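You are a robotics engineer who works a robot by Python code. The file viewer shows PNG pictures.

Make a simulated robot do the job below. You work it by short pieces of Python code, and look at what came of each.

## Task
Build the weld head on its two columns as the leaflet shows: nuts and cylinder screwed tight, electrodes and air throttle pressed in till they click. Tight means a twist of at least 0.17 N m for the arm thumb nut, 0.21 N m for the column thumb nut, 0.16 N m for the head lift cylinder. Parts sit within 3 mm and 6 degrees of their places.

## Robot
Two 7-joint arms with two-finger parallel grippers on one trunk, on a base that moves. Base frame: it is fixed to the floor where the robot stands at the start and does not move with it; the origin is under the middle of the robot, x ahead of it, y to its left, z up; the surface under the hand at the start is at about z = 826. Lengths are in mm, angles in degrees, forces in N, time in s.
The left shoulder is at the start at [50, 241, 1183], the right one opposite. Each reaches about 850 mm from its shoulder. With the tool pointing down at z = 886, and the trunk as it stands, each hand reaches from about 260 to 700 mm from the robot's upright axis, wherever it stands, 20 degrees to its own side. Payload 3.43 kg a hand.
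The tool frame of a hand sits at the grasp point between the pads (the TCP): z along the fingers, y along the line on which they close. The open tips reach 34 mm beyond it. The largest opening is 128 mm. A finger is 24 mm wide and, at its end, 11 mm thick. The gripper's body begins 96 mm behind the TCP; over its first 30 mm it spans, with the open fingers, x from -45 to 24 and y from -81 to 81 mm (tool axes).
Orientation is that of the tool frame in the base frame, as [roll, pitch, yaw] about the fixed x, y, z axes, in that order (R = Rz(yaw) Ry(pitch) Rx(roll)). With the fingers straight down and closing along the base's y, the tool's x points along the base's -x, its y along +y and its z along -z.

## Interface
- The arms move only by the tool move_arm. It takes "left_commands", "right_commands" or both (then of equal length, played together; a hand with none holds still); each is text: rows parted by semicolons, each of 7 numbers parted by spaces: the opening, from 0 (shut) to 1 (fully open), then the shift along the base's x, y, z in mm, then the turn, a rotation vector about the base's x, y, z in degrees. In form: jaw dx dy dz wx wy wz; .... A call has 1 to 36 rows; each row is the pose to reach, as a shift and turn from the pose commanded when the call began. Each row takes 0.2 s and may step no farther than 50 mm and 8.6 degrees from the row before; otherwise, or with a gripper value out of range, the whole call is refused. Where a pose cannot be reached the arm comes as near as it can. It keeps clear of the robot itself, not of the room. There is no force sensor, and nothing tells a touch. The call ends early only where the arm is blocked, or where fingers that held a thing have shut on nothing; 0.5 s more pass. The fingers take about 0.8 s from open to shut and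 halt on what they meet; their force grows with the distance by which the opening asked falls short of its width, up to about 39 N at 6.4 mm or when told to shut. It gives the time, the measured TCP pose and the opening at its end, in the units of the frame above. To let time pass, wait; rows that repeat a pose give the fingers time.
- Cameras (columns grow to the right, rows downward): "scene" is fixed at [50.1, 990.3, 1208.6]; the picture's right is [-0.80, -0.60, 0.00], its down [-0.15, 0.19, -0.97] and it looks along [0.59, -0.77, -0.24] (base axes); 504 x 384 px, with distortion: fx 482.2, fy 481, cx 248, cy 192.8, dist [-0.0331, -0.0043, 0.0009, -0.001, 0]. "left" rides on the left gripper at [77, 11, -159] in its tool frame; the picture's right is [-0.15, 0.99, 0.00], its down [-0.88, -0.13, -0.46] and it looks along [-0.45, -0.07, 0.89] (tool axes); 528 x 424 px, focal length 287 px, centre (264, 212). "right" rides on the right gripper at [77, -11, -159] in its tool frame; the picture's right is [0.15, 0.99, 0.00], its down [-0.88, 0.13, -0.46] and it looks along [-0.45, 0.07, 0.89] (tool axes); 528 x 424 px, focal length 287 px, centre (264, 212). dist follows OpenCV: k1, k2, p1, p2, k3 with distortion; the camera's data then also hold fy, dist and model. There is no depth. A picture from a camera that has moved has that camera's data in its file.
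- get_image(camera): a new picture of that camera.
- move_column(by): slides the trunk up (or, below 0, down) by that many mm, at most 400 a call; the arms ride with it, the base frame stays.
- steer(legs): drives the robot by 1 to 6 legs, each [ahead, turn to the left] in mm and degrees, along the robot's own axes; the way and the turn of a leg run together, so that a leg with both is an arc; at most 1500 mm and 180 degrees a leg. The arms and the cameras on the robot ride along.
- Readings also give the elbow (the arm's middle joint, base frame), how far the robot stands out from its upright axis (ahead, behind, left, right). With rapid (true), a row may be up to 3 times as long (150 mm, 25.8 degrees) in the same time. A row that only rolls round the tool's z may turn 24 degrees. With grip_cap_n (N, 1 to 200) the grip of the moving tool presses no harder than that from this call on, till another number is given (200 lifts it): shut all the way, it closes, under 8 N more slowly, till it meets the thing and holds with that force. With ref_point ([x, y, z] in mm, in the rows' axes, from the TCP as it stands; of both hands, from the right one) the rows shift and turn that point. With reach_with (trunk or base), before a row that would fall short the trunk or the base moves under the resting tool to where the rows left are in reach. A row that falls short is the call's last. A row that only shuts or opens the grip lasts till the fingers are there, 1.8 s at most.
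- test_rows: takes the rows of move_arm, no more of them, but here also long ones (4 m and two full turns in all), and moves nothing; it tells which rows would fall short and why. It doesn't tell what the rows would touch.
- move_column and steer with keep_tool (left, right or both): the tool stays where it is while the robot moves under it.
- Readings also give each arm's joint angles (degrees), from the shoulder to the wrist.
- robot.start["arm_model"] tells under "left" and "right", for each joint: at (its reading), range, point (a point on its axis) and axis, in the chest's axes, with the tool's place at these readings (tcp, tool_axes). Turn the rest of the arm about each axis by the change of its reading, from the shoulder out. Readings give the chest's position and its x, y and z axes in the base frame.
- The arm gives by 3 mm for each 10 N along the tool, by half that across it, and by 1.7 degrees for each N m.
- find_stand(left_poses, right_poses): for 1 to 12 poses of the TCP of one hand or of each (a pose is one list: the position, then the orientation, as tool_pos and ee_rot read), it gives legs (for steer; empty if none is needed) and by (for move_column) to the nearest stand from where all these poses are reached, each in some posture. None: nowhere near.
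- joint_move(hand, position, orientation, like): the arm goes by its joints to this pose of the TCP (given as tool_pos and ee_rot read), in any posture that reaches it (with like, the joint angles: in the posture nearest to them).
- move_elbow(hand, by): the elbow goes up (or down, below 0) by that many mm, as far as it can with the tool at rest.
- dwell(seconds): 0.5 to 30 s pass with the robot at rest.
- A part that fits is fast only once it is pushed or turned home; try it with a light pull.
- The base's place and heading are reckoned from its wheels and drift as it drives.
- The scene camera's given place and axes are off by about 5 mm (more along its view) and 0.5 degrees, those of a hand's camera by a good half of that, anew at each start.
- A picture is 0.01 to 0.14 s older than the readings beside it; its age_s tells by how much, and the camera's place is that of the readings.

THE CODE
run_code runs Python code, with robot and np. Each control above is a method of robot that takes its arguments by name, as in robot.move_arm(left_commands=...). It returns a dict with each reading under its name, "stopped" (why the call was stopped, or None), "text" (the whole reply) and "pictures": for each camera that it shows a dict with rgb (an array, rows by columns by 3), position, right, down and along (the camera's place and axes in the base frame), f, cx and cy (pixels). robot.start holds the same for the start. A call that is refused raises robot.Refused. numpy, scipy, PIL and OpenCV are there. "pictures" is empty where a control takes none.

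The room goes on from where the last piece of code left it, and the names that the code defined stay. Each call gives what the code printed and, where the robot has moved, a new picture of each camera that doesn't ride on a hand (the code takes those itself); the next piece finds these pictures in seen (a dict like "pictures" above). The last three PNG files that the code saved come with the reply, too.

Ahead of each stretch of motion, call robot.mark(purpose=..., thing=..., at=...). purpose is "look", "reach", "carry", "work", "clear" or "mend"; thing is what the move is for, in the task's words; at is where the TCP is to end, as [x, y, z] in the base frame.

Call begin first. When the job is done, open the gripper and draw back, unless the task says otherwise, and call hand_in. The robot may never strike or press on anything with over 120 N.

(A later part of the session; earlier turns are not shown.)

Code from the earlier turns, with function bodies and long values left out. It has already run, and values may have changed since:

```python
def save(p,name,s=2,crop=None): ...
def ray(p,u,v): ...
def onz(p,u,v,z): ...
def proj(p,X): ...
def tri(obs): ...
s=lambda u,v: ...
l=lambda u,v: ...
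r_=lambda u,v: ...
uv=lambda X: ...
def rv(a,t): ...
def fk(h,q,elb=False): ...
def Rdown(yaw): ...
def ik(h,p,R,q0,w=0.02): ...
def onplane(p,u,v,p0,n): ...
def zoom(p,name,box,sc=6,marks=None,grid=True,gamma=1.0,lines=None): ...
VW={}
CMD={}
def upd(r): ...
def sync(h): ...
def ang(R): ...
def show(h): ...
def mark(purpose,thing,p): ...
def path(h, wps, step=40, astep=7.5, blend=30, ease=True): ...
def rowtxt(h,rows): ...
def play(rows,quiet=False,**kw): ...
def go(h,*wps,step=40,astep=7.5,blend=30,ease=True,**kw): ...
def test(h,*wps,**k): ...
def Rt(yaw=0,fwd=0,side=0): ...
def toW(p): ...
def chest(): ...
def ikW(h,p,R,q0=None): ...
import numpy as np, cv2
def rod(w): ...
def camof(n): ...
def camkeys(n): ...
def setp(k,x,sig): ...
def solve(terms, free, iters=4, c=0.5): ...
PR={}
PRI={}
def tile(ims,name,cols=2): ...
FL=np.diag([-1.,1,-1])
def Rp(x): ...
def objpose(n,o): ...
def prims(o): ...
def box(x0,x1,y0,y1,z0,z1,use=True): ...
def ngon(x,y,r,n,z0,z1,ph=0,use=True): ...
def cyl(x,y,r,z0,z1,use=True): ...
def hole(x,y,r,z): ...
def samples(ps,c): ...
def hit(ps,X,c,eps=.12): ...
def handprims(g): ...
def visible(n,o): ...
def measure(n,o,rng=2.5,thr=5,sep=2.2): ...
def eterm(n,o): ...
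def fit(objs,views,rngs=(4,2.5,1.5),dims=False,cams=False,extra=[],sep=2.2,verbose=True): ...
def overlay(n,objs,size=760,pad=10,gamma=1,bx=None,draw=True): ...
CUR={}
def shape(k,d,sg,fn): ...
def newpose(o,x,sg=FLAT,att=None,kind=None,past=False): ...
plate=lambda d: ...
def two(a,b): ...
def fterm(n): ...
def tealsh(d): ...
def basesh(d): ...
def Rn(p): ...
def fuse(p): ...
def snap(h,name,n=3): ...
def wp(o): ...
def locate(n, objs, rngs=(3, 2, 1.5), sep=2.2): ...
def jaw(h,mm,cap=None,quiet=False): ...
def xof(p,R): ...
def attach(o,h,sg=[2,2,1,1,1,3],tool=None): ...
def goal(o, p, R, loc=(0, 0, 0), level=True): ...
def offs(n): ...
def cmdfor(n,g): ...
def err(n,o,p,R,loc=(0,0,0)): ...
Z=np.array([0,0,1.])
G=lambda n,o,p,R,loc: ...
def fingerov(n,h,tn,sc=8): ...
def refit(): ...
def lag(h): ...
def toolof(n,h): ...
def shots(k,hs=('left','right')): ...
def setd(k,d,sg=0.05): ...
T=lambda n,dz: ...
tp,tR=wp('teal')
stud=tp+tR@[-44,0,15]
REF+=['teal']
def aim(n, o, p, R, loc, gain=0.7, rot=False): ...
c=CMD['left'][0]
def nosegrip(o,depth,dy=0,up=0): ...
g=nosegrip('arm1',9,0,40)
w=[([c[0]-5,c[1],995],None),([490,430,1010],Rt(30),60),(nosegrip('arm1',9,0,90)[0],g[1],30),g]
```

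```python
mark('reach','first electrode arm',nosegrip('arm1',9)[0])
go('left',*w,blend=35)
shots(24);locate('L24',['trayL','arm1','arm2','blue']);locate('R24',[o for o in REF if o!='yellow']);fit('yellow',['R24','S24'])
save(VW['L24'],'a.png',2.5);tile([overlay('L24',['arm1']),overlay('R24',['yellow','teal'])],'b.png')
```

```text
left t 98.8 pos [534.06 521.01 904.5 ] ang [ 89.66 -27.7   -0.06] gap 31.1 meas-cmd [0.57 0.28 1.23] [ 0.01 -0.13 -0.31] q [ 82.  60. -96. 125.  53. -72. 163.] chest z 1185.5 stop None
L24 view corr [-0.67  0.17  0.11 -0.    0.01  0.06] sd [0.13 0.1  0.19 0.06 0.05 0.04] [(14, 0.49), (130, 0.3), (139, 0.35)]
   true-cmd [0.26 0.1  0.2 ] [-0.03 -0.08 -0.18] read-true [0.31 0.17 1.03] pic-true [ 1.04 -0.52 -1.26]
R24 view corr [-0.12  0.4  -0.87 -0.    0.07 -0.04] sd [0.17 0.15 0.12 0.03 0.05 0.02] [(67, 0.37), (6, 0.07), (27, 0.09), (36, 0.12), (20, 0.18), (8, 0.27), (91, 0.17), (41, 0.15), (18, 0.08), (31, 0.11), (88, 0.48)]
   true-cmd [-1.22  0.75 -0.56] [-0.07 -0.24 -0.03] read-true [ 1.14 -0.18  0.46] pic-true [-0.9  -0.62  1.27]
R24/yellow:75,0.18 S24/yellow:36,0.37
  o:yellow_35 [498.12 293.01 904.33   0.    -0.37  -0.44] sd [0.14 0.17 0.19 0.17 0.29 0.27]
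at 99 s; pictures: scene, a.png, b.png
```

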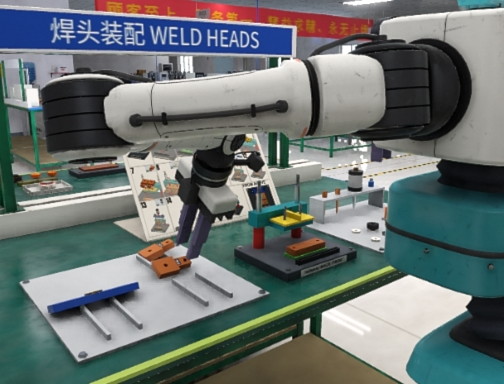

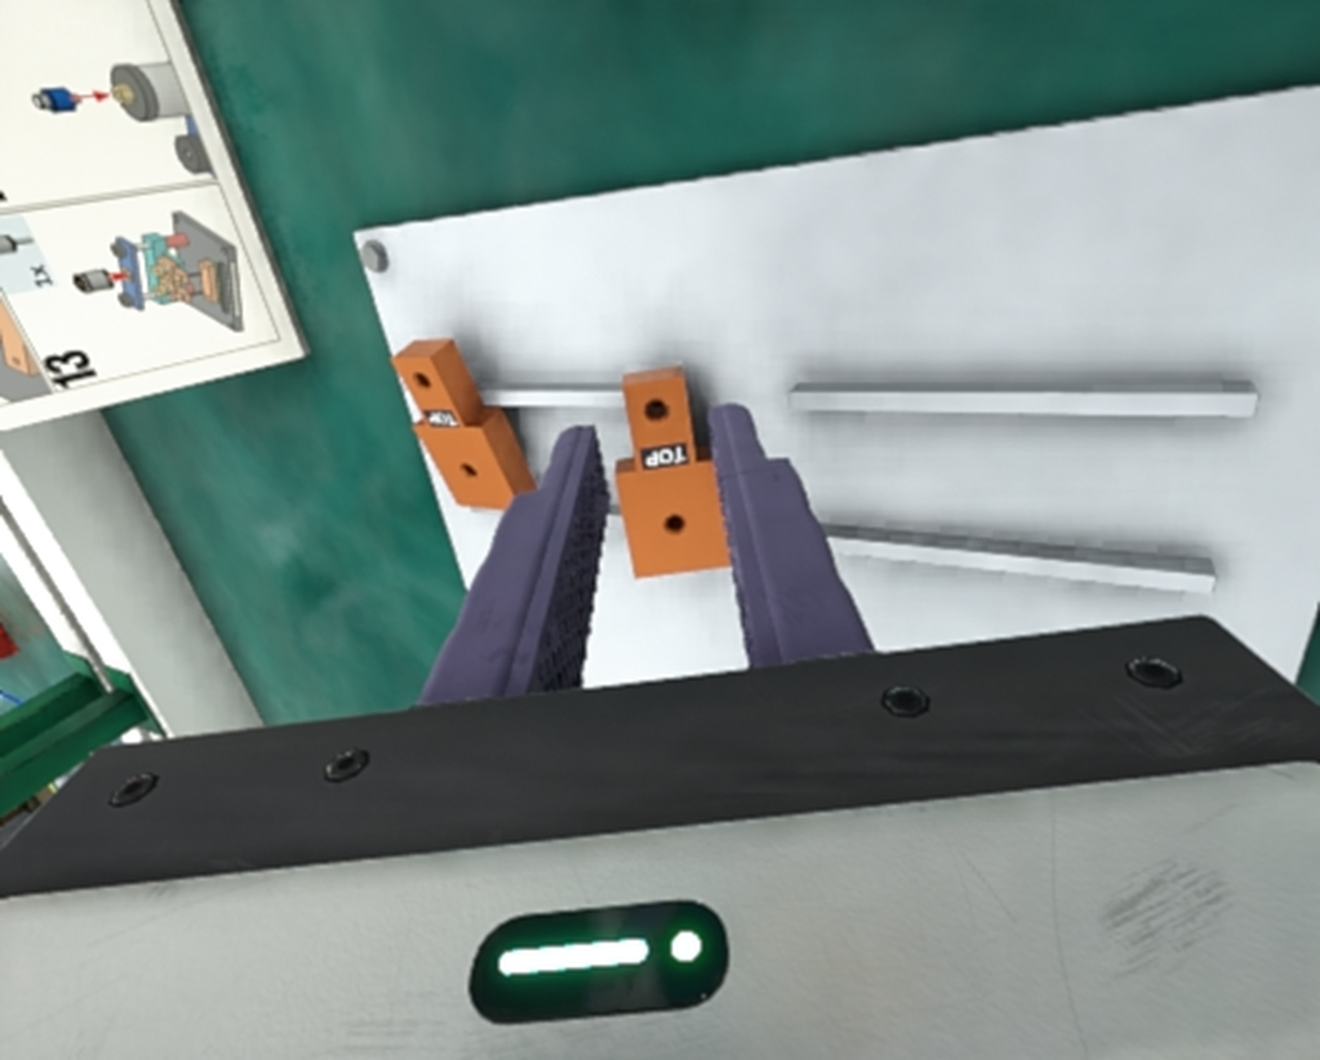

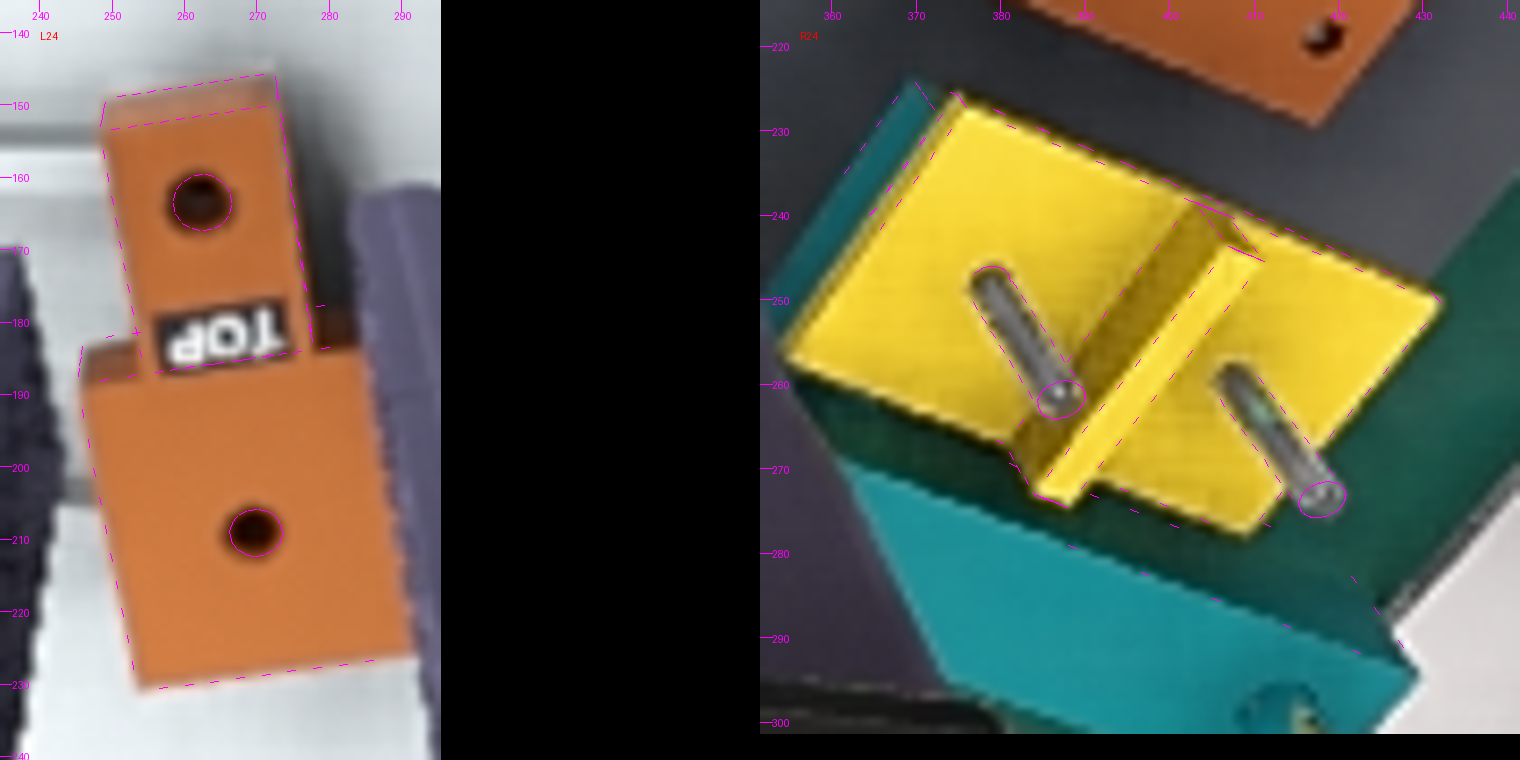

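```python
go('left',(*cmdfor('L24',nosegrip('arm1',8.5,-.3,15)),26),(*cmdfor('L24',nosegrip('arm1',8.5,-.3)),26),step=14)
shots(25,['left']);locate('L25',['trayL','arm1','arm2'])
jaw('left',0,200)
attach('arm1','left',[1,.5,.5,1.5,2,1.5],tool=toolof('L25','left'))
studR=stud+tR@[0,-22,0];studL=stud+tR@[0,22,0]
g=goal('arm1',studR+6*Z,tR,(0,0,-14));c=CMD['left'][0]
mark('carry','first electrode arm',[*g[0][:2],945])
go('left',(c+[-15,0,50],None),([470,400,1000],Rt(10)),([*g[0][:2],1000],g[1]),g,blend=35,step=35,astep=7)
shots(26);locate('L26',[o for o in REF if o!='arm1']);locate('R26',[o for o in REF if o!='arm1']);fit('arm1',['L26','S26','R26']);e=err('L26','arm1',studR,tR,(0,0,-14))
tile([overlay('L26',['arm1','yellow'],gamma=.7),overlay('S26',['arm1','yellow']),overlay('R26',['arm1','yellow'])],'a.png')
```

```text
left t 100.4 pos [551.76 521.25 867.8 ] ang [ 90.34 -27.6    0.26] gap 25.3 meas-cmd [-0.01  0.57 -0.4 ] [-0.02 -0.11  0.11] q [ 79.  56. -99. 119.  49. -68. 163.] chest z 1184.8 stop None
L25 view corr [-0.46  0.18  0.4   0.    0.02  0.02] sd [0.11 0.08 0.15 0.06 0.05 0.04] [(11, 0.26), (118, 0.35), (139, 0.43)]
   true-cmd [ 0.09 -0.03 -0.4 ] [-0.09  0.01  0.11] read-true [-0.1   0.59 -0.  ] pic-true [ 1.01 -0.96 -0.79]
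left t 101.2 pos [551.98 521.21 868.1 ] ang [ 90.23 -27.6    0.2 ] gap 19.5 meas-cmd [ 0.21  0.52 -0.1 ] [-0.02 -0.11  0.01] q [ 79.  56. -99. 119.  49. -68. 163.] chest z 1184.8 stop None
arm1 in hand [ 38.59  -0.36 -26.42  -0.09   0.09  -0.29]
left t 105.8 pos [459.   271.68 979.6 ] ang [-0.  -0.7 -0.1] gap 19.5 meas-cmd [0.   0.37 0.44] [-0.09 -0.15 -0.14] q [ 96.  11. -92.  99.  96. -89.  87.] chest z 1184.8 stop None
L26 view corr [-0.21 -0.12 -0.79  0.03  0.05  0.01] sd [0.14 0.11 0.12 0.03 0.06 0.02] [(58, 0.4), (9, 0.37), (10, 0.15), (36, 0.28), (36, 0.18), (26, 0.4), (86, 0.25), (59, 0.16), (13, 0.51), (7, 0.85), (22, 0.36)]
   true-cmd [-0.03 -0.49 -0.83] [-0.04 -0.1  -0.11] read-true [0.04 0.87 1.26] pic-true [ 0.38 -0.64  0.32]
R26 view corr [-0.08  0.37 -0.76  0.02  0.08 -0.04] sd [0.19 0.16 0.12 0.03 0.05 0.02] [(65, 0.22), (3, 0.08), (27, 0.08), (36, 0.12), (19, 0.17), (8, 0.24), (87, 0.21), (41, 0.15), (19, 0.08), (9, 0.28), (31, 0.12), (20, 0.22)]
   true-cmd [-1.19  0.69 -0.56] [-0.05 -0.22 -0.03] read-true [ 1.11 -0.12  0.36] pic-true [-0.95 -0.62  1.15]
L26/arm1:72,0.71 S26/arm1:58,0.23 R26/arm1:29,0.24
  o:arm1_36 [ 38.16  -0.01 -26.04  -0.78   0.75  -0.77] sd [0.1  0.14 0.17 0.7  0.3  0.25]
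   arm1 minus target [-0.56 -0.41  5.61] [-0.73  0.56 -0.6 ]
at 106 s; pictures: scene, a.png
```

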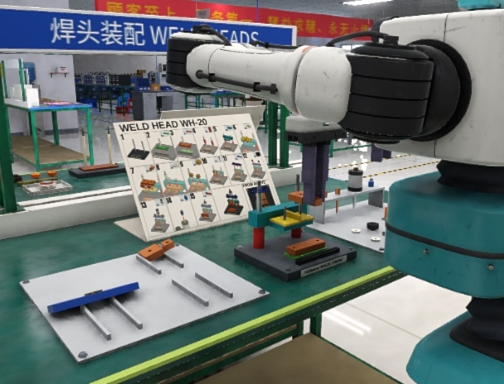

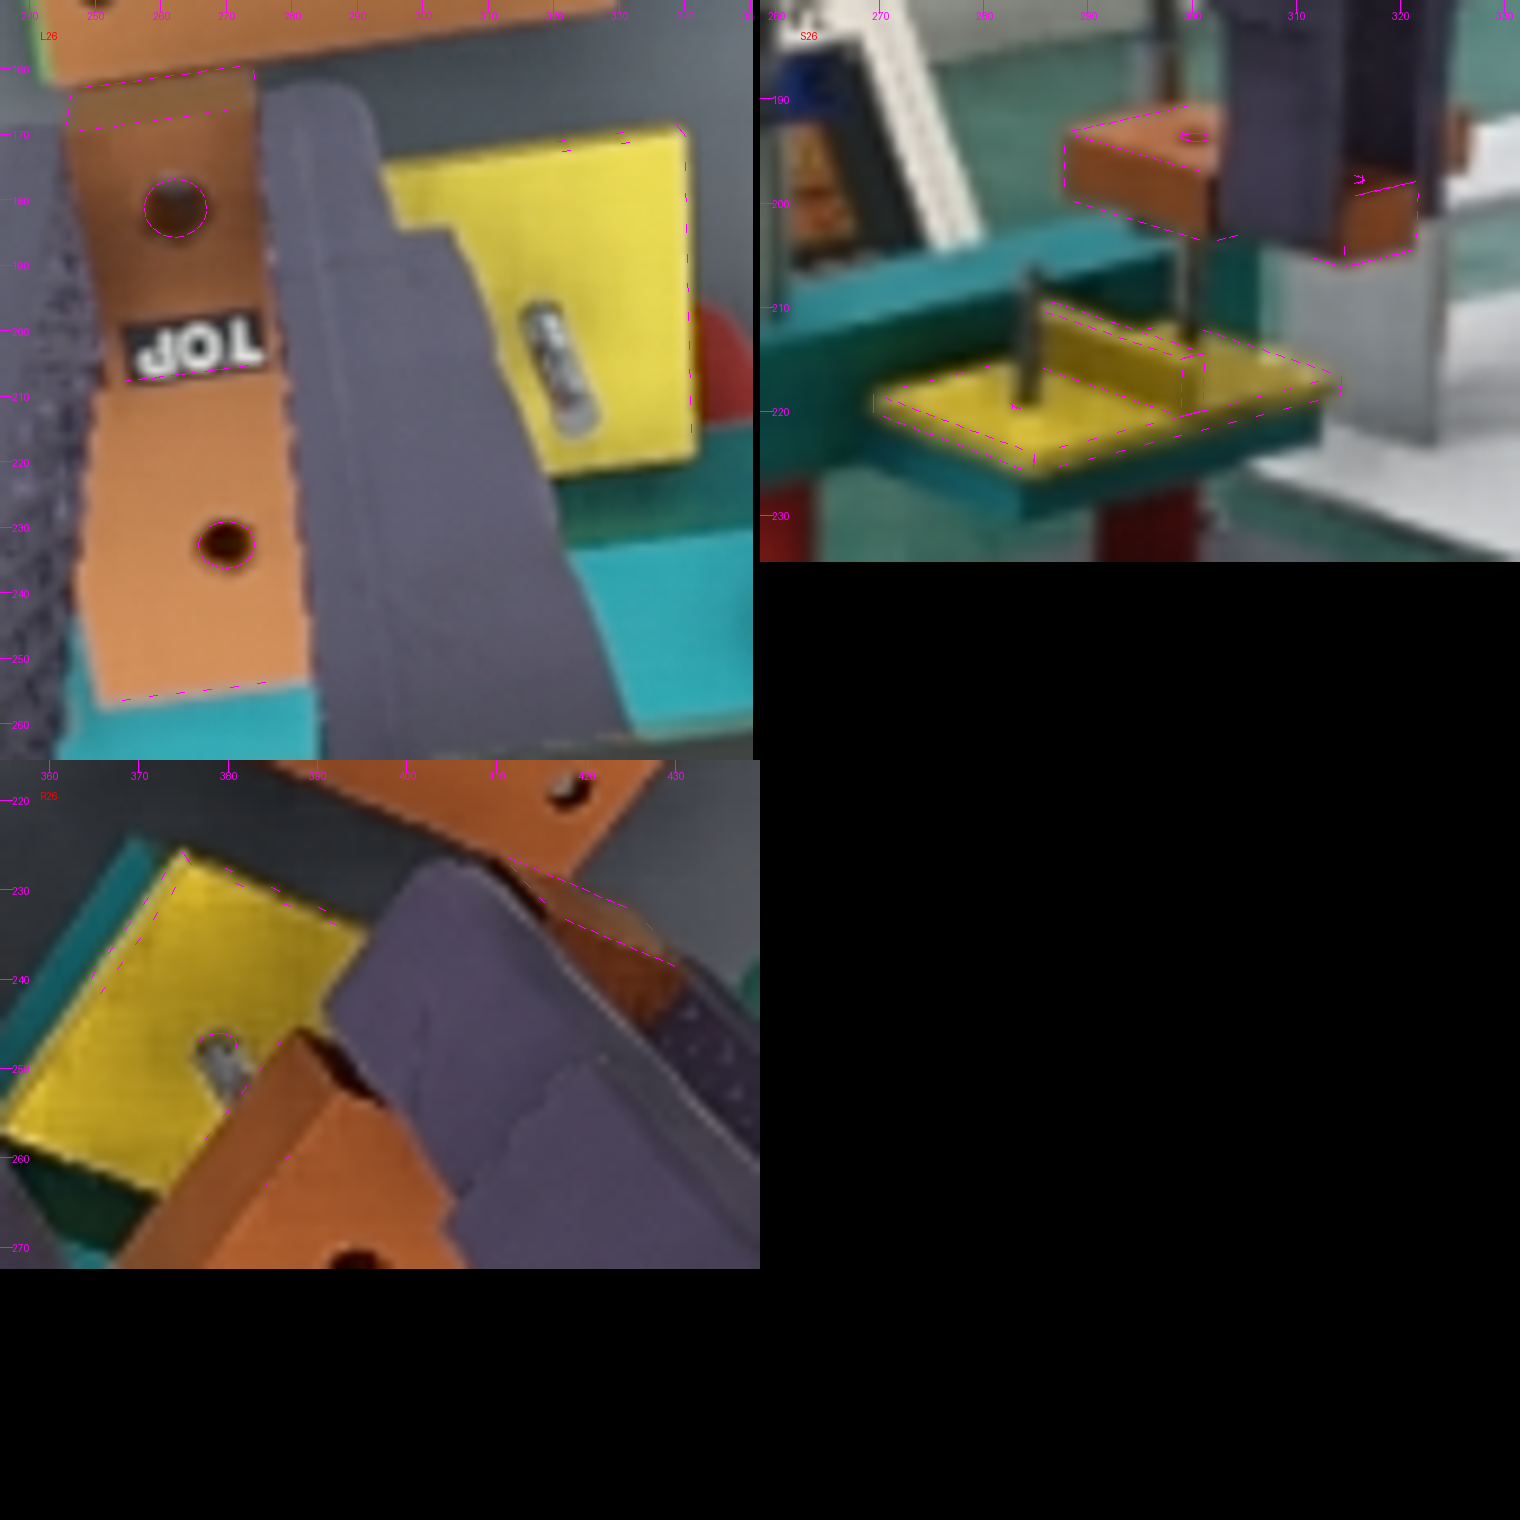

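```python
setp('d:arm',[20,22.5,36,14,52,20,42,3,3.2,0],[.5,.6,.1,.1,.5,.1,.3,.3,.3,0])
fit(['arm1'],['L24','L25','R12','R13','R15','L26','S26','R26'],(2,1.5,1.5),dims=True);e=err('L26','arm1',studR,tR,(0,0,-14))
go('left',aim('L26','arm1',studR+2*Z,tR,(0,0,-14),rot=True),aim('L26','arm1',studR-6*Z,tR,(0,0,-14),rot=True),step=5,blend=.5)
shots(27);locate('L27',[o for o in REF if o!='arm1']);e=err('L27','arm1',studR,tR,(0,0,-14))
tile([overlay('L27',['arm1','yellow'],gamma=.7),overlay('S27',['arm1','yellow'])],'a.png')
```

```text
L24/arm1:129,0.24 L25/arm1:116,0.19 R12/arm1:114,0.21 R13/arm1:149,0.24 R15/arm1:104,0.20 L26/arm1:69,0.34 S26/arm1:57,0.24 R26/arm1:27,0.20
  d:arm [20.6  22.57 36.01 13.97 51.39 20.1  41.87  3.08  3.33  0.  ] sd [0.14 0.11 0.08 0.09 0.12 0.06 0.13 0.06 0.06 0.  ]
  o:arm1_12 [564.19 558.82 844.68 -27.41   0.08  89.8 ] sd [0.09 0.13 0.16 0.31 0.2  0.13]
  o:arm1_36 [ 37.84  -0.02 -25.84  -0.88   0.42  -0.95] sd [0.13 0.13 0.18 0.7  0.3  0.25]
   arm1 minus target [-0.8  -0.44  5.81] [-0.82  0.23 -0.77]
left t 107.1 pos [459.58 271.42 967.5 ] ang [ 0.91 -0.79  0.51] gap 19.5 meas-cmd [0.18 0.88 0.31] [-0.31 -0.02 -0.  ] q [ 96.  11. -93.  98.  94. -88.  88.] chest z 1184.8 stop None
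L27 view corr [-0.2  -0.56 -0.35  0.04  0.02 -0.02] sd [0.13 0.1  0.12 0.03 0.06 0.02] [(60, 0.37), (9, 0.11), (10, 0.19), (36, 0.25), (36, 0.38), (16, 0.39), (81, 0.26), (54, 0.16), (13, 0.63), (8, 0.52), (12, 0.41)]
   true-cmd [ 0.09  0.06 -0.36] [-0.27 -0.02 -0.04] read-true [0.1  0.82 0.67] pic-true [0.31 0.3  0.03]
   arm1 minus target [-0.18  0.31 -5.59] [-0.23  0.08  0.06]
at 107 s; pictures: scene, a.png
```

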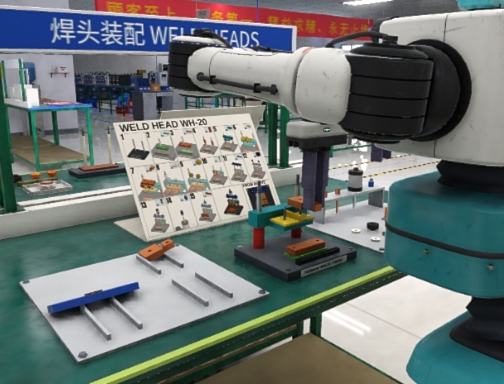

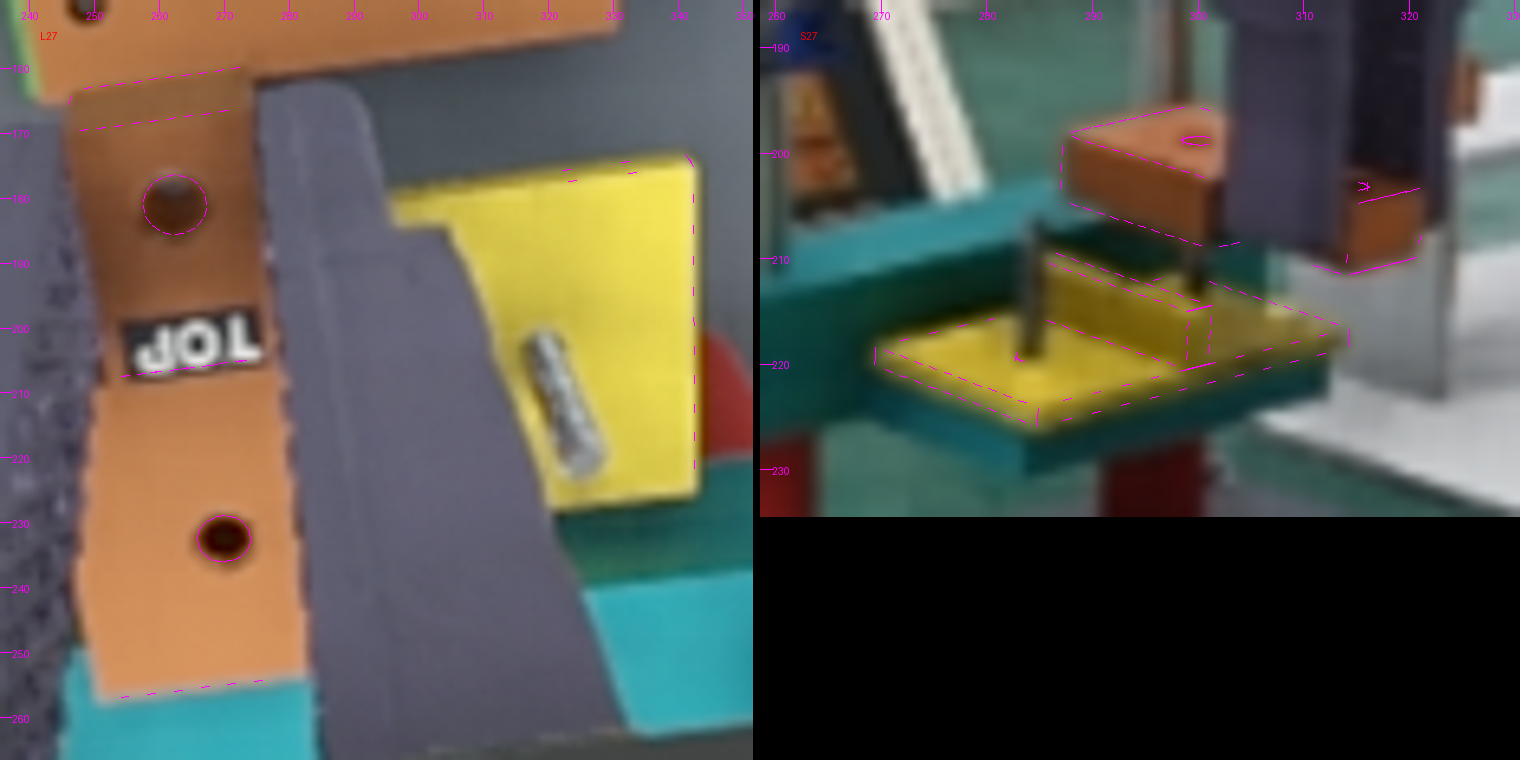

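```python
c=CMD['left'][0]
go('left',(c+[0.1,-.3,-23.0],None),step=9)
shots(28);locate('L28',[o for o in REF if o!='arm1']);fit('arm1',['L28','S28']);e=err('L28','arm1',studR,tR,(0,0,-14))
assert lag('left')<1.5 and e[2]<-27.5
c=CMD['left'][0];a,B=objpose('L28','arm1')
mark('clear','first electrode arm',c+[0,0,50])
jaw('left',30,quiet=True)
newpose('arm1',[a[0],a[1],918.2,0,-.4,xof(a,B)[5]],[.4,.4,.5,.2,.4,1])
g=nosegrip('arm2',11,0,40)
mark('reach','second electrode arm',nosegrip('arm2',11)[0])
go('left',([c[0],c[1],995],None),([490,420,1005],Rt(25)),(nosegrip('arm2',11,0,85)[0],g[1]),g,blend=35)
shots(29);locate('L29',['trayL','arm2','blue']);locate('R29',[o for o in REF if o!='arm1']);fit('arm1',['R29','S29']);fit('arm2',['L24','L25','L29','R12','R15','S29'])
save(VW['L29'],'a.png',2.5);tile([overlay('L29',['arm2']),overlay('R29',['yellow','arm1'])],'b.png')
```

```text
left t 108.4 pos [458.69 270.46 944.2 ] ang [ 0.91 -0.79  0.51] gap 19.5 meas-cmd [-0.81  0.23  0.01] [-0.31 -0.02 -0.  ] q [ 93.  11. -94.  98.  92. -86.  89.] chest z 1184.8 stop None
L28 view corr [ 0.54  0.63 -0.12  0.05 -0.01 -0.02] sd [0.1  0.07 0.11 0.03 0.06 0.02] [(60, 0.52), (8, 0.1), (9, 0.13), (36, 0.21), (36, 0.25), (17, 0.52), (80, 0.28), (53, 0.17), (13, 0.27), (6, 0.94), (27, 0.67)]
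   true-cmd [ 0.18  0.32 -0.57] [-0.25 -0.02 -0.07] read-true [-0.99 -0.09  0.58] pic-true [-0.1  -1.17 -0.34]
L28/arm1:57,0.26 S28/arm1:45,0.87
  o:arm1_36 [ 38.16  -0.35 -26.39  -2.25   0.03  -1.08] sd [0.14 0.26 0.24 0.99 0.34 0.39]
   arm1 minus target [  0.44  -0.4  -29.35] [-1.58 -0.29 -0.12]
left t 113.1 pos [659.34 523.46 913.7 ] ang [ 89.32   0.06 -13.4 ] gap 29.4 meas-cmd [ 1.41  0.34 -0.27] [ 0.27  0.11 -0.25] q [ 87.  35. -92.  61. 102. -79. 114.] chest z 1184.2 stop None
L29 view corr [-0.26  0.58  0.56 -0.    0.02  0.03] sd [0.1  0.1  0.29 0.07 0.07 0.05] [(11, 0.52), (129, 0.21)]
   true-cmd [0.72 0.95 0.23] [ 0.25  0.1  -0.2 ] read-true [ 0.69 -0.61 -0.5 ] pic-true [-0.17 -0.56 -0.61]
R29 view corr [-0.03  0.4  -0.71  0.01  0.07 -0.05] sd [0.17 0.15 0.11 0.03 0.05 0.02] [(67, 0.41), (6, 0.19), (27, 0.11), (36, 0.14), (19, 0.13), (8, 0.57), (87, 0.21), (40, 0.18), (19, 0.13), (48, 0.23), (31, 0.12), (78, 0.57)]
   true-cmd [-1.22  0.75 -0.35] [-0.05 -0.24 -0.04] read-true [ 1.04 -0.2   0.35] pic-true [-0.99 -0.6   1.07]
R29/arm1:117,0.26 S29/arm1:77,0.55
  o:arm1_37 [497.85 271.57 917.39  -0.03  -1.07   0.32] sd [0.1  0.18 0.17 0.19 0.26 0.3 ]
L24/arm2:136,0.31 L25/arm2:138,0.34 L29/arm2:128,0.33 R12/arm2:161,0.29 R15/arm2:157,0.15 S29/arm2:111,0.41
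  o:arm2_13 [658.32 545.12 842.41   0.06  13.58  89.85] sd [0.08 0.04 0.08 0.24 0.12 0.13]
at 113 s; pictures: scene, a.png, b.png
```

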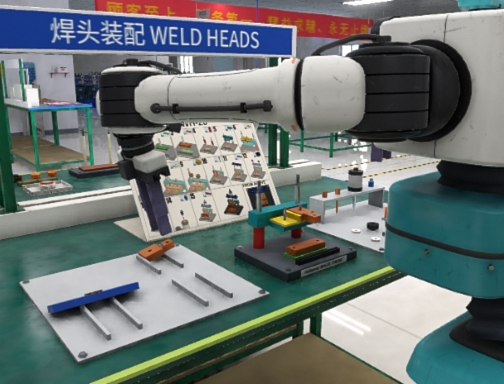

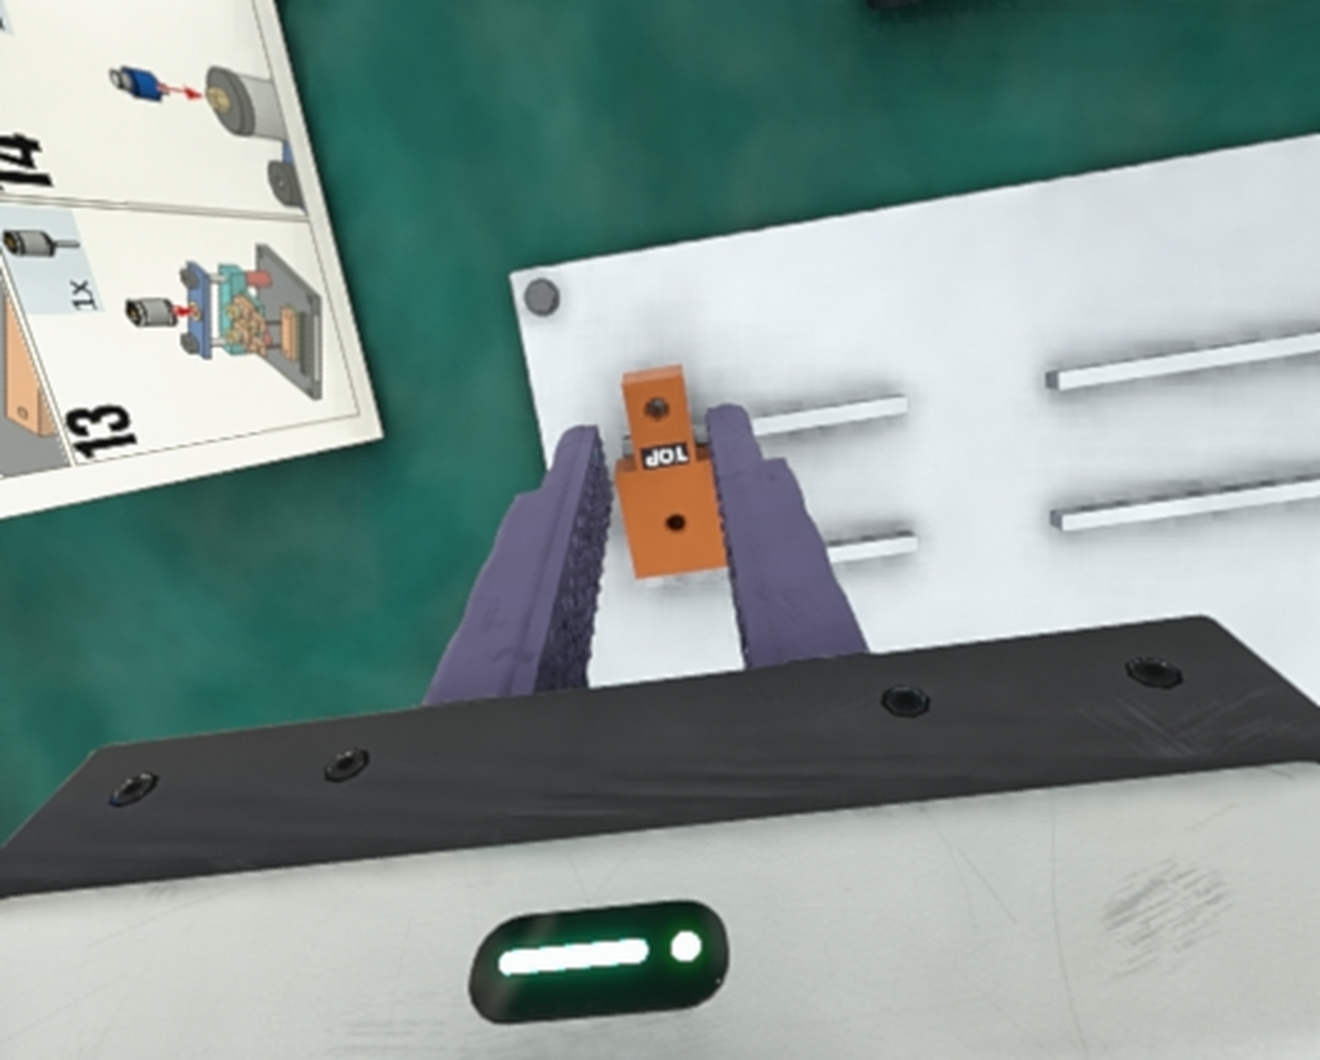

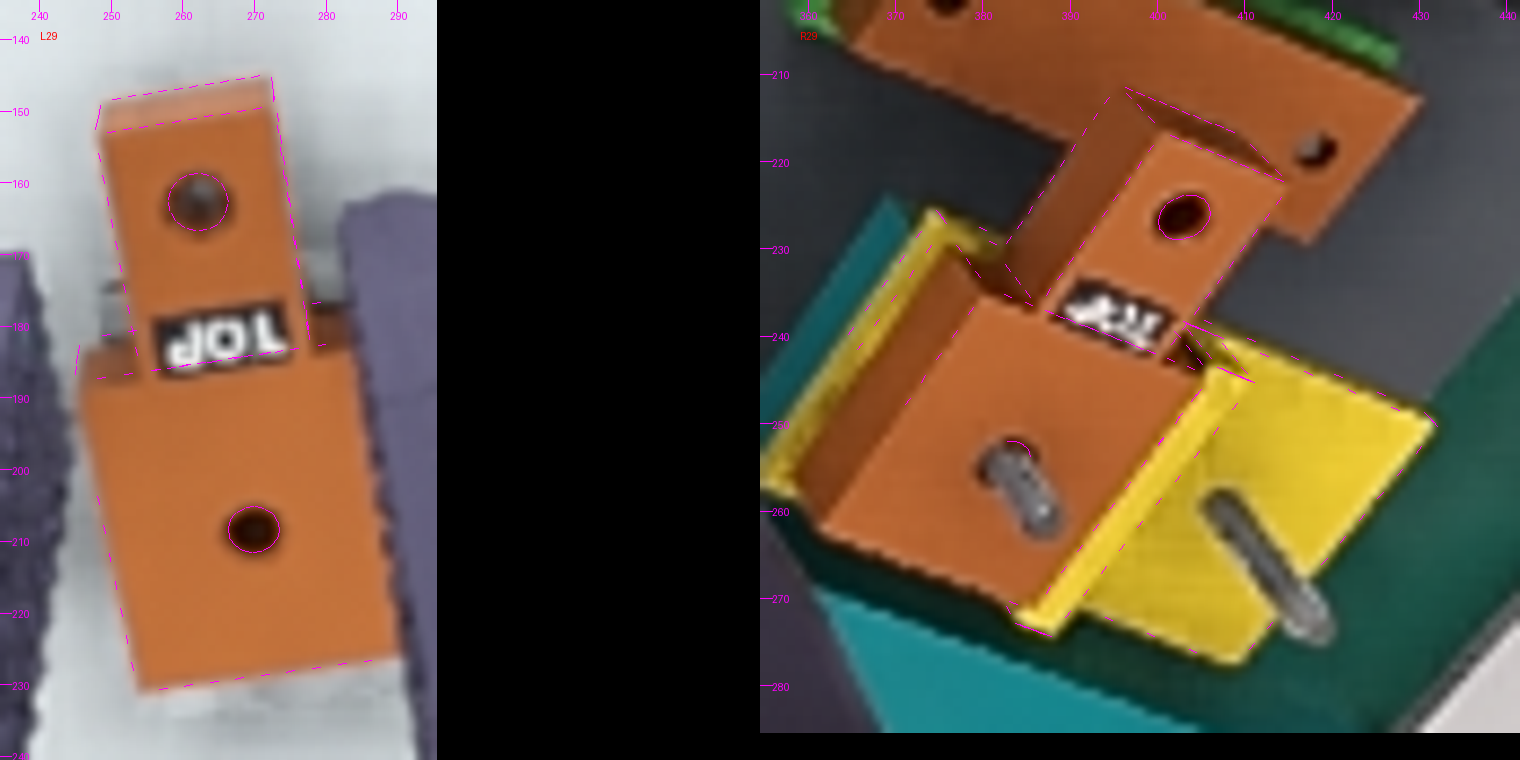

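```python
def renew(objs,views,sg=[.4,.4,.6,.3,.8,.6]):
    for o in objs:
        newpose(o,PR[CUR[o][0]].copy(),np.array(sg)*(PRI[CUR[o][0]][1]>0))
        for n in views: VW[n]['state'][o]=CUR[o]
FIX=['base','trayL','trayR','wA','wB','green','bar','kA','kB','rack','e1','e2','n1','n2','rA','rB','cy','th']
go('left',(*cmdfor('L29',nosegrip('arm2',11)),30),step=16)
shots(30,['left']);locate('L30',['trayL','arm2'])
jaw('left',0,200)
attach('arm2','left',[1,.5,.5,1.5,2,1.5],tool=toolof('L30','left'))
g=goal('arm2',studL+6*Z,tR@rod([0,-.4,0]),(0,0,-14));c=CMD['left'][0]
mark('carry','second electrode arm',[*g[0][:2],942])
go('left',(c+[-8,3,55],None),([475,430,998],Rt(15)),([*g[0][:2],998],g[1]),g,blend=35,step=35,astep=7)
shots(31);locate('L31',FIX);locate('R31',FIX);locate('R29',FIX)
renew(['teal','yellow'],['R29','S29','L31','R31','S31']);fit(['teal','yellow','arm1'],['R29','S29','L31'],(2,1.5))
tp,tR=wp('teal');studL=tp+tR@[-44,22,15]
fit('arm2',['L31','S31','R31']);e=err('L31','arm2',studL,tR,(0,0,-14))
tile([overlay('L31',['arm1','arm2','yellow'],gamma=.7),overlay('S31',['arm2','arm1','yellow']),overlay('R31',['arm2','yellow']),overlay('R29',['teal'])],'a.png')
```

```text
left t 114.5 pos [657.73 512.09 874.4 ] ang [ 89.9    0.12 -13.8 ] gap 29.4 meas-cmd [ 0.19 -0.36 -0.45] [ 0.03  0.15 -0.17] q [ 83.  33. -92.  59. 101. -76. 114.] chest z 1184.2 stop None
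L30 view corr [ 0.14  0.46  0.6  -0.01  0.    0.03] sd [0.07 0.07 0.28 0.07 0.07 0.05] [(9, 0.41), (112, 0.27)]
   true-cmd [ 0.53  0.1  -0.31] [ 0.02  0.21 -0.18] read-true [-0.34 -0.46 -0.14] pic-true [ 0.05 -0.46 -1.06]
left t 115.3 pos [657.83 512.12 874.4 ] ang [ 89.81   0.25 -13.8 ] gap 19.5 meas-cmd [ 0.29 -0.33 -0.45] [ 0.03  0.24 -0.29] q [ 83.  33. -92.  59. 101. -76. 114.] chest z 1184.2 stop None
arm2 in hand [ 39.29  -0.26 -23.42  -0.1   -0.23  -0.05]
left t 119.5 pos [457.7  315.03 975.9 ] ang [-0.  -0.5 -0.1] gap 19.5 meas-cmd [-0.61 -0.32 -0.13] [-0.1   0.13  0.1 ] q [ 96.  19. -92. 105.  95. -89.  86.] chest z 1184.0 stop None
L31 view corr [ 0.36  0.03 -0.18 -0.    0.    0.01] sd [0.15 0.11 0.17 0.04 0.06 0.02] [(63, 0.25), (10, 0.28), (10, 0.09), (36, 0.3), (36, 0.49), (14, 0.21), (79, 0.21), (64, 0.19)]
   true-cmd [ 0.45 -0.15 -0.59] [-0.09  0.08  0.15] read-true [-1.06 -0.17  0.46] pic-true [ 0.34  0.12 -0.1 ]
R31 view corr [-0.06  0.37 -0.81 -0.01  0.08 -0.04] sd [0.16 0.14 0.09 0.03 0.04 0.02] [(65, 0.28), (3, 0.08), (27, 0.09), (36, 0.13), (19, 0.1), (8, 0.32), (83, 0.17), (40, 0.11), (52, 0.14), (19, 0.06), (31, 0.15), (54, 0.26), (47, 0.27), (62, 0.25)]
   true-cmd [-1.1   0.85 -0.51] [-0.08 -0.22 -0.03] read-true [ 1.09 -0.15  0.41] pic-true [-0.98 -0.6   1.21]
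R29 view corr [-0.05  0.44 -0.76 -0.    0.08 -0.04] sd [0.16 0.13 0.09 0.03 0.04 0.02] [(67, 0.36), (6, 0.11), (27, 0.08), (36, 0.16), (19, 0.12), (8, 0.52), (87, 0.15), (40, 0.17), (53, 0.21), (19, 0.09), (31, 0.1), (54, 0.27), (47, 0.18), (62, 0.23)]
   true-cmd [-1.24  0.79 -0.4 ] [-0.07 -0.23 -0.03] read-true [ 1.07 -0.24  0.4 ] pic-true [-0.97 -0.64  1.12]
R29/teal:76,0.39 R29/yellow:48,0.16 R29/arm1:119,0.28 S29/teal:112,0.34 S29/yellow:32,0.31 S29/arm1:81,0.54 L31/yellow:4,1.26 L31/arm1:70,0.26
  o:arm1_37 [497.83 271.54 917.38  -0.02  -1.14   0.27] sd [0.07 0.15 0.15 0.18 0.22 0.22]
  o:teal_39 [542.06 292.88 918.57  -0.01  -1.21  -0.19] sd [0.12 0.19 0.21 0.2  0.27 0.18]
  o:yellow_40 [498.27 293.2  903.78   0.18  -1.12  -0.62] sd [0.14 0.18 0.19 0.24 0.4  0.27]
L31/arm2:56,0.19 S31/arm2:50,0.27 R31/arm2:46,0.28
  o:arm2_38 [ 38.77   0.07 -22.83  -0.32  -0.21   0.34] sd [0.09 0.12 0.13 0.6  0.31 0.3 ]
   arm2 minus target [0.11 0.15 6.36] [-0.41  0.45  0.58]
at 119 s; pictures: scene, a.png
```

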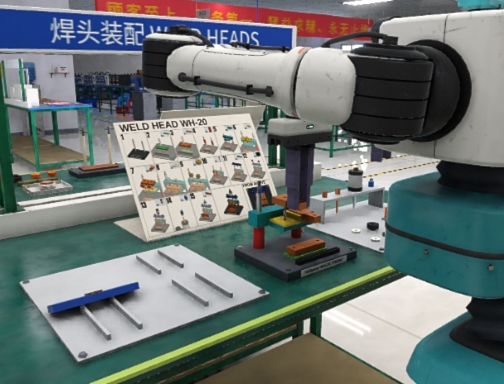

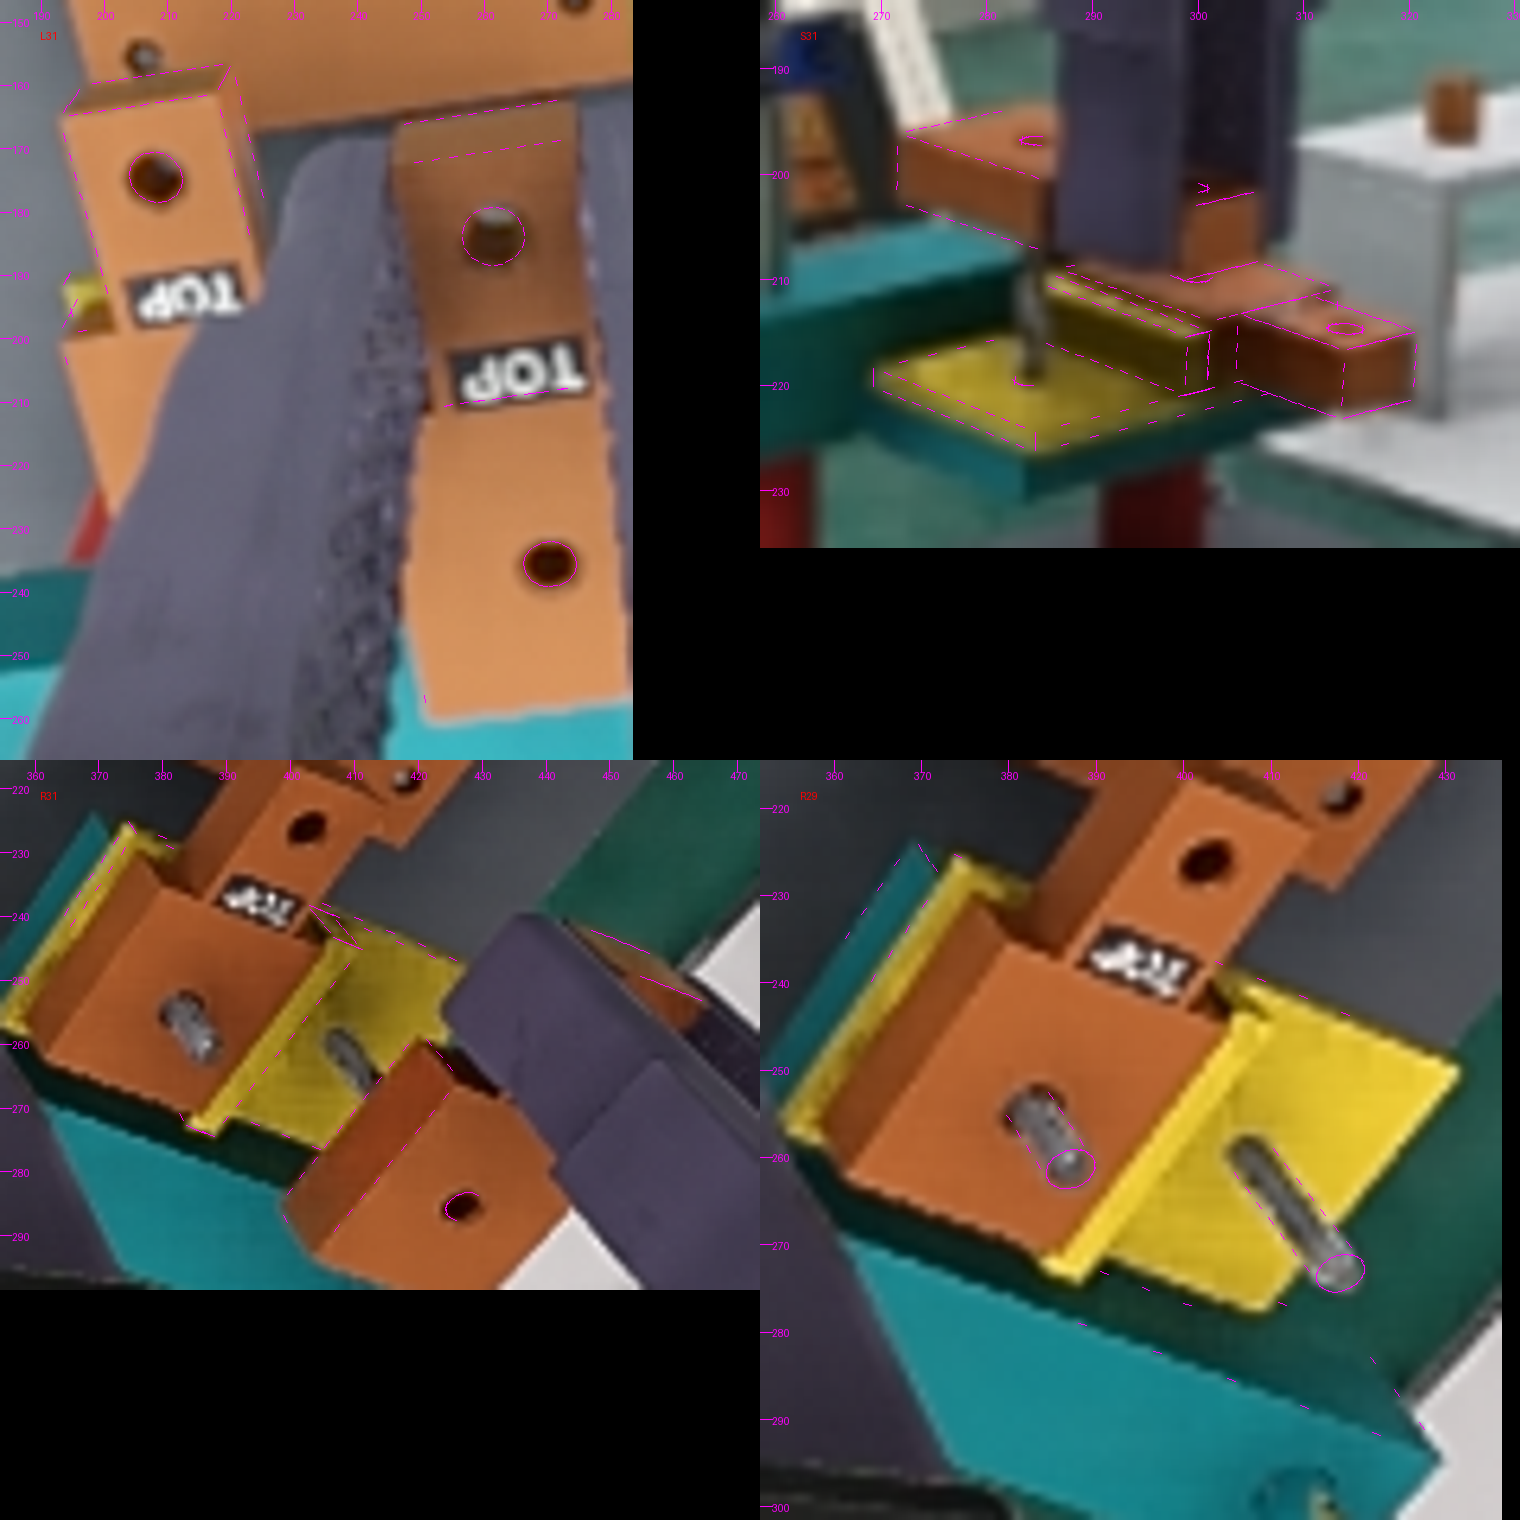

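```python
ax=tR[:,2]
go('left',aim('L31','arm2',studL+2*ax,tR,(0,0,-14),rot=True),aim('L31','arm2',studL-6*ax,tR,(0,0,-14),rot=True),step=5,blend=.5)
shots(32,['left']);locate('L32',FIX+['arm1']);x0=PR[CUR['arm2'][0]].copy();fit('arm2',['L32','S32'],(2,1.5));e=err('L32','arm2',studL,tR,(0,0,-14))
assert lag('left')<1.5 and e[2]<-4.5
c=CMD['left'][0]
go('left',(c-(29+e[2])*ax,None),step=9)
shots(33,['left']);locate('L33',FIX+['arm1']);fit('arm2',['L33','S33'],(2,1.5));e=err('L33','arm2',studL,tR,(0,0,-14))
tile([overlay('L33',['arm1','arm2','yellow'],gamma=.7),overlay('S33',['arm2','arm1','yellow'])],'a.png')
```

```text
left t 120.7 pos [457.41 315.37 962.6 ] ang [-0.7  -1.2   0.19] gap 19.5 meas-cmd [-0.63 -0.02 -0.77] [-0.22 -0.12 -0.02] q [ 95.  19. -93. 106.  93. -88.  86.] chest z 1184.0 stop None
L32 view corr [-0.11  0.49 -0.51  0.01  0.02 -0.04] sd [0.1  0.07 0.14 0.03 0.05 0.02] [(65, 0.3), (10, 0.2), (9, 0.09), (36, 0.23), (36, 0.29), (14, 0.21), (75, 0.22), (53, 0.23), (61, 0.27)]
   true-cmd [-0.17  0.49 -1.15] [-0.19 -0.08 -0.05] read-true [-0.46 -0.51  0.38] pic-true [ 0.67 -0.46  0.63]
L32/arm2:62,0.21 S32/arm2:47,0.29
  o:arm2_38 [ 38.93   0.09 -23.18  -0.01  -0.09  -0.23] sd [0.12 0.13 0.23 0.94 0.34 0.27]
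   arm2 minus target [-0.26  0.58 -6.79] [ 0.23 -0.04 -0.77]
left t 122.1 pos [458.04 315.33 940.2 ] ang [-0.69 -1.2   0.29] gap 19.5 meas-cmd [-0.47 -0.06 -0.96] [-0.12 -0.12 -0.01] q [ 94.  19. -95. 106.  91. -85.  86.] chest z 1182.0 stop None
L33 view corr [ 0.17 -0.05  0.15 -0.04 -0.   -0.02] sd [0.08 0.07 0.12 0.03 0.05 0.02] [(68, 0.35), (9, 0.13), (8, 0.09), (36, 0.14), (36, 0.25), (12, 0.23), (71, 0.28), (20, 0.3), (53, 0.27)]
   true-cmd [ 0.24 -0.05 -0.51] [-0.21 -0.12 -0.03] read-true [-0.71 -0.01 -0.45] pic-true [0.36 0.12 0.15]
L33/arm2:50,0.25 S33/arm2:46,0.36
  o:arm2_38 [ 39.08   0.04 -23.48   0.62  -0.47  -0.25] sd [0.14 0.18 0.26 0.98 0.41 0.3 ]
   arm2 minus target [  0.89   0.13 -28.63] [ 0.84 -0.47 -0.75]
at 122 s; pictures: scene, a.png
```

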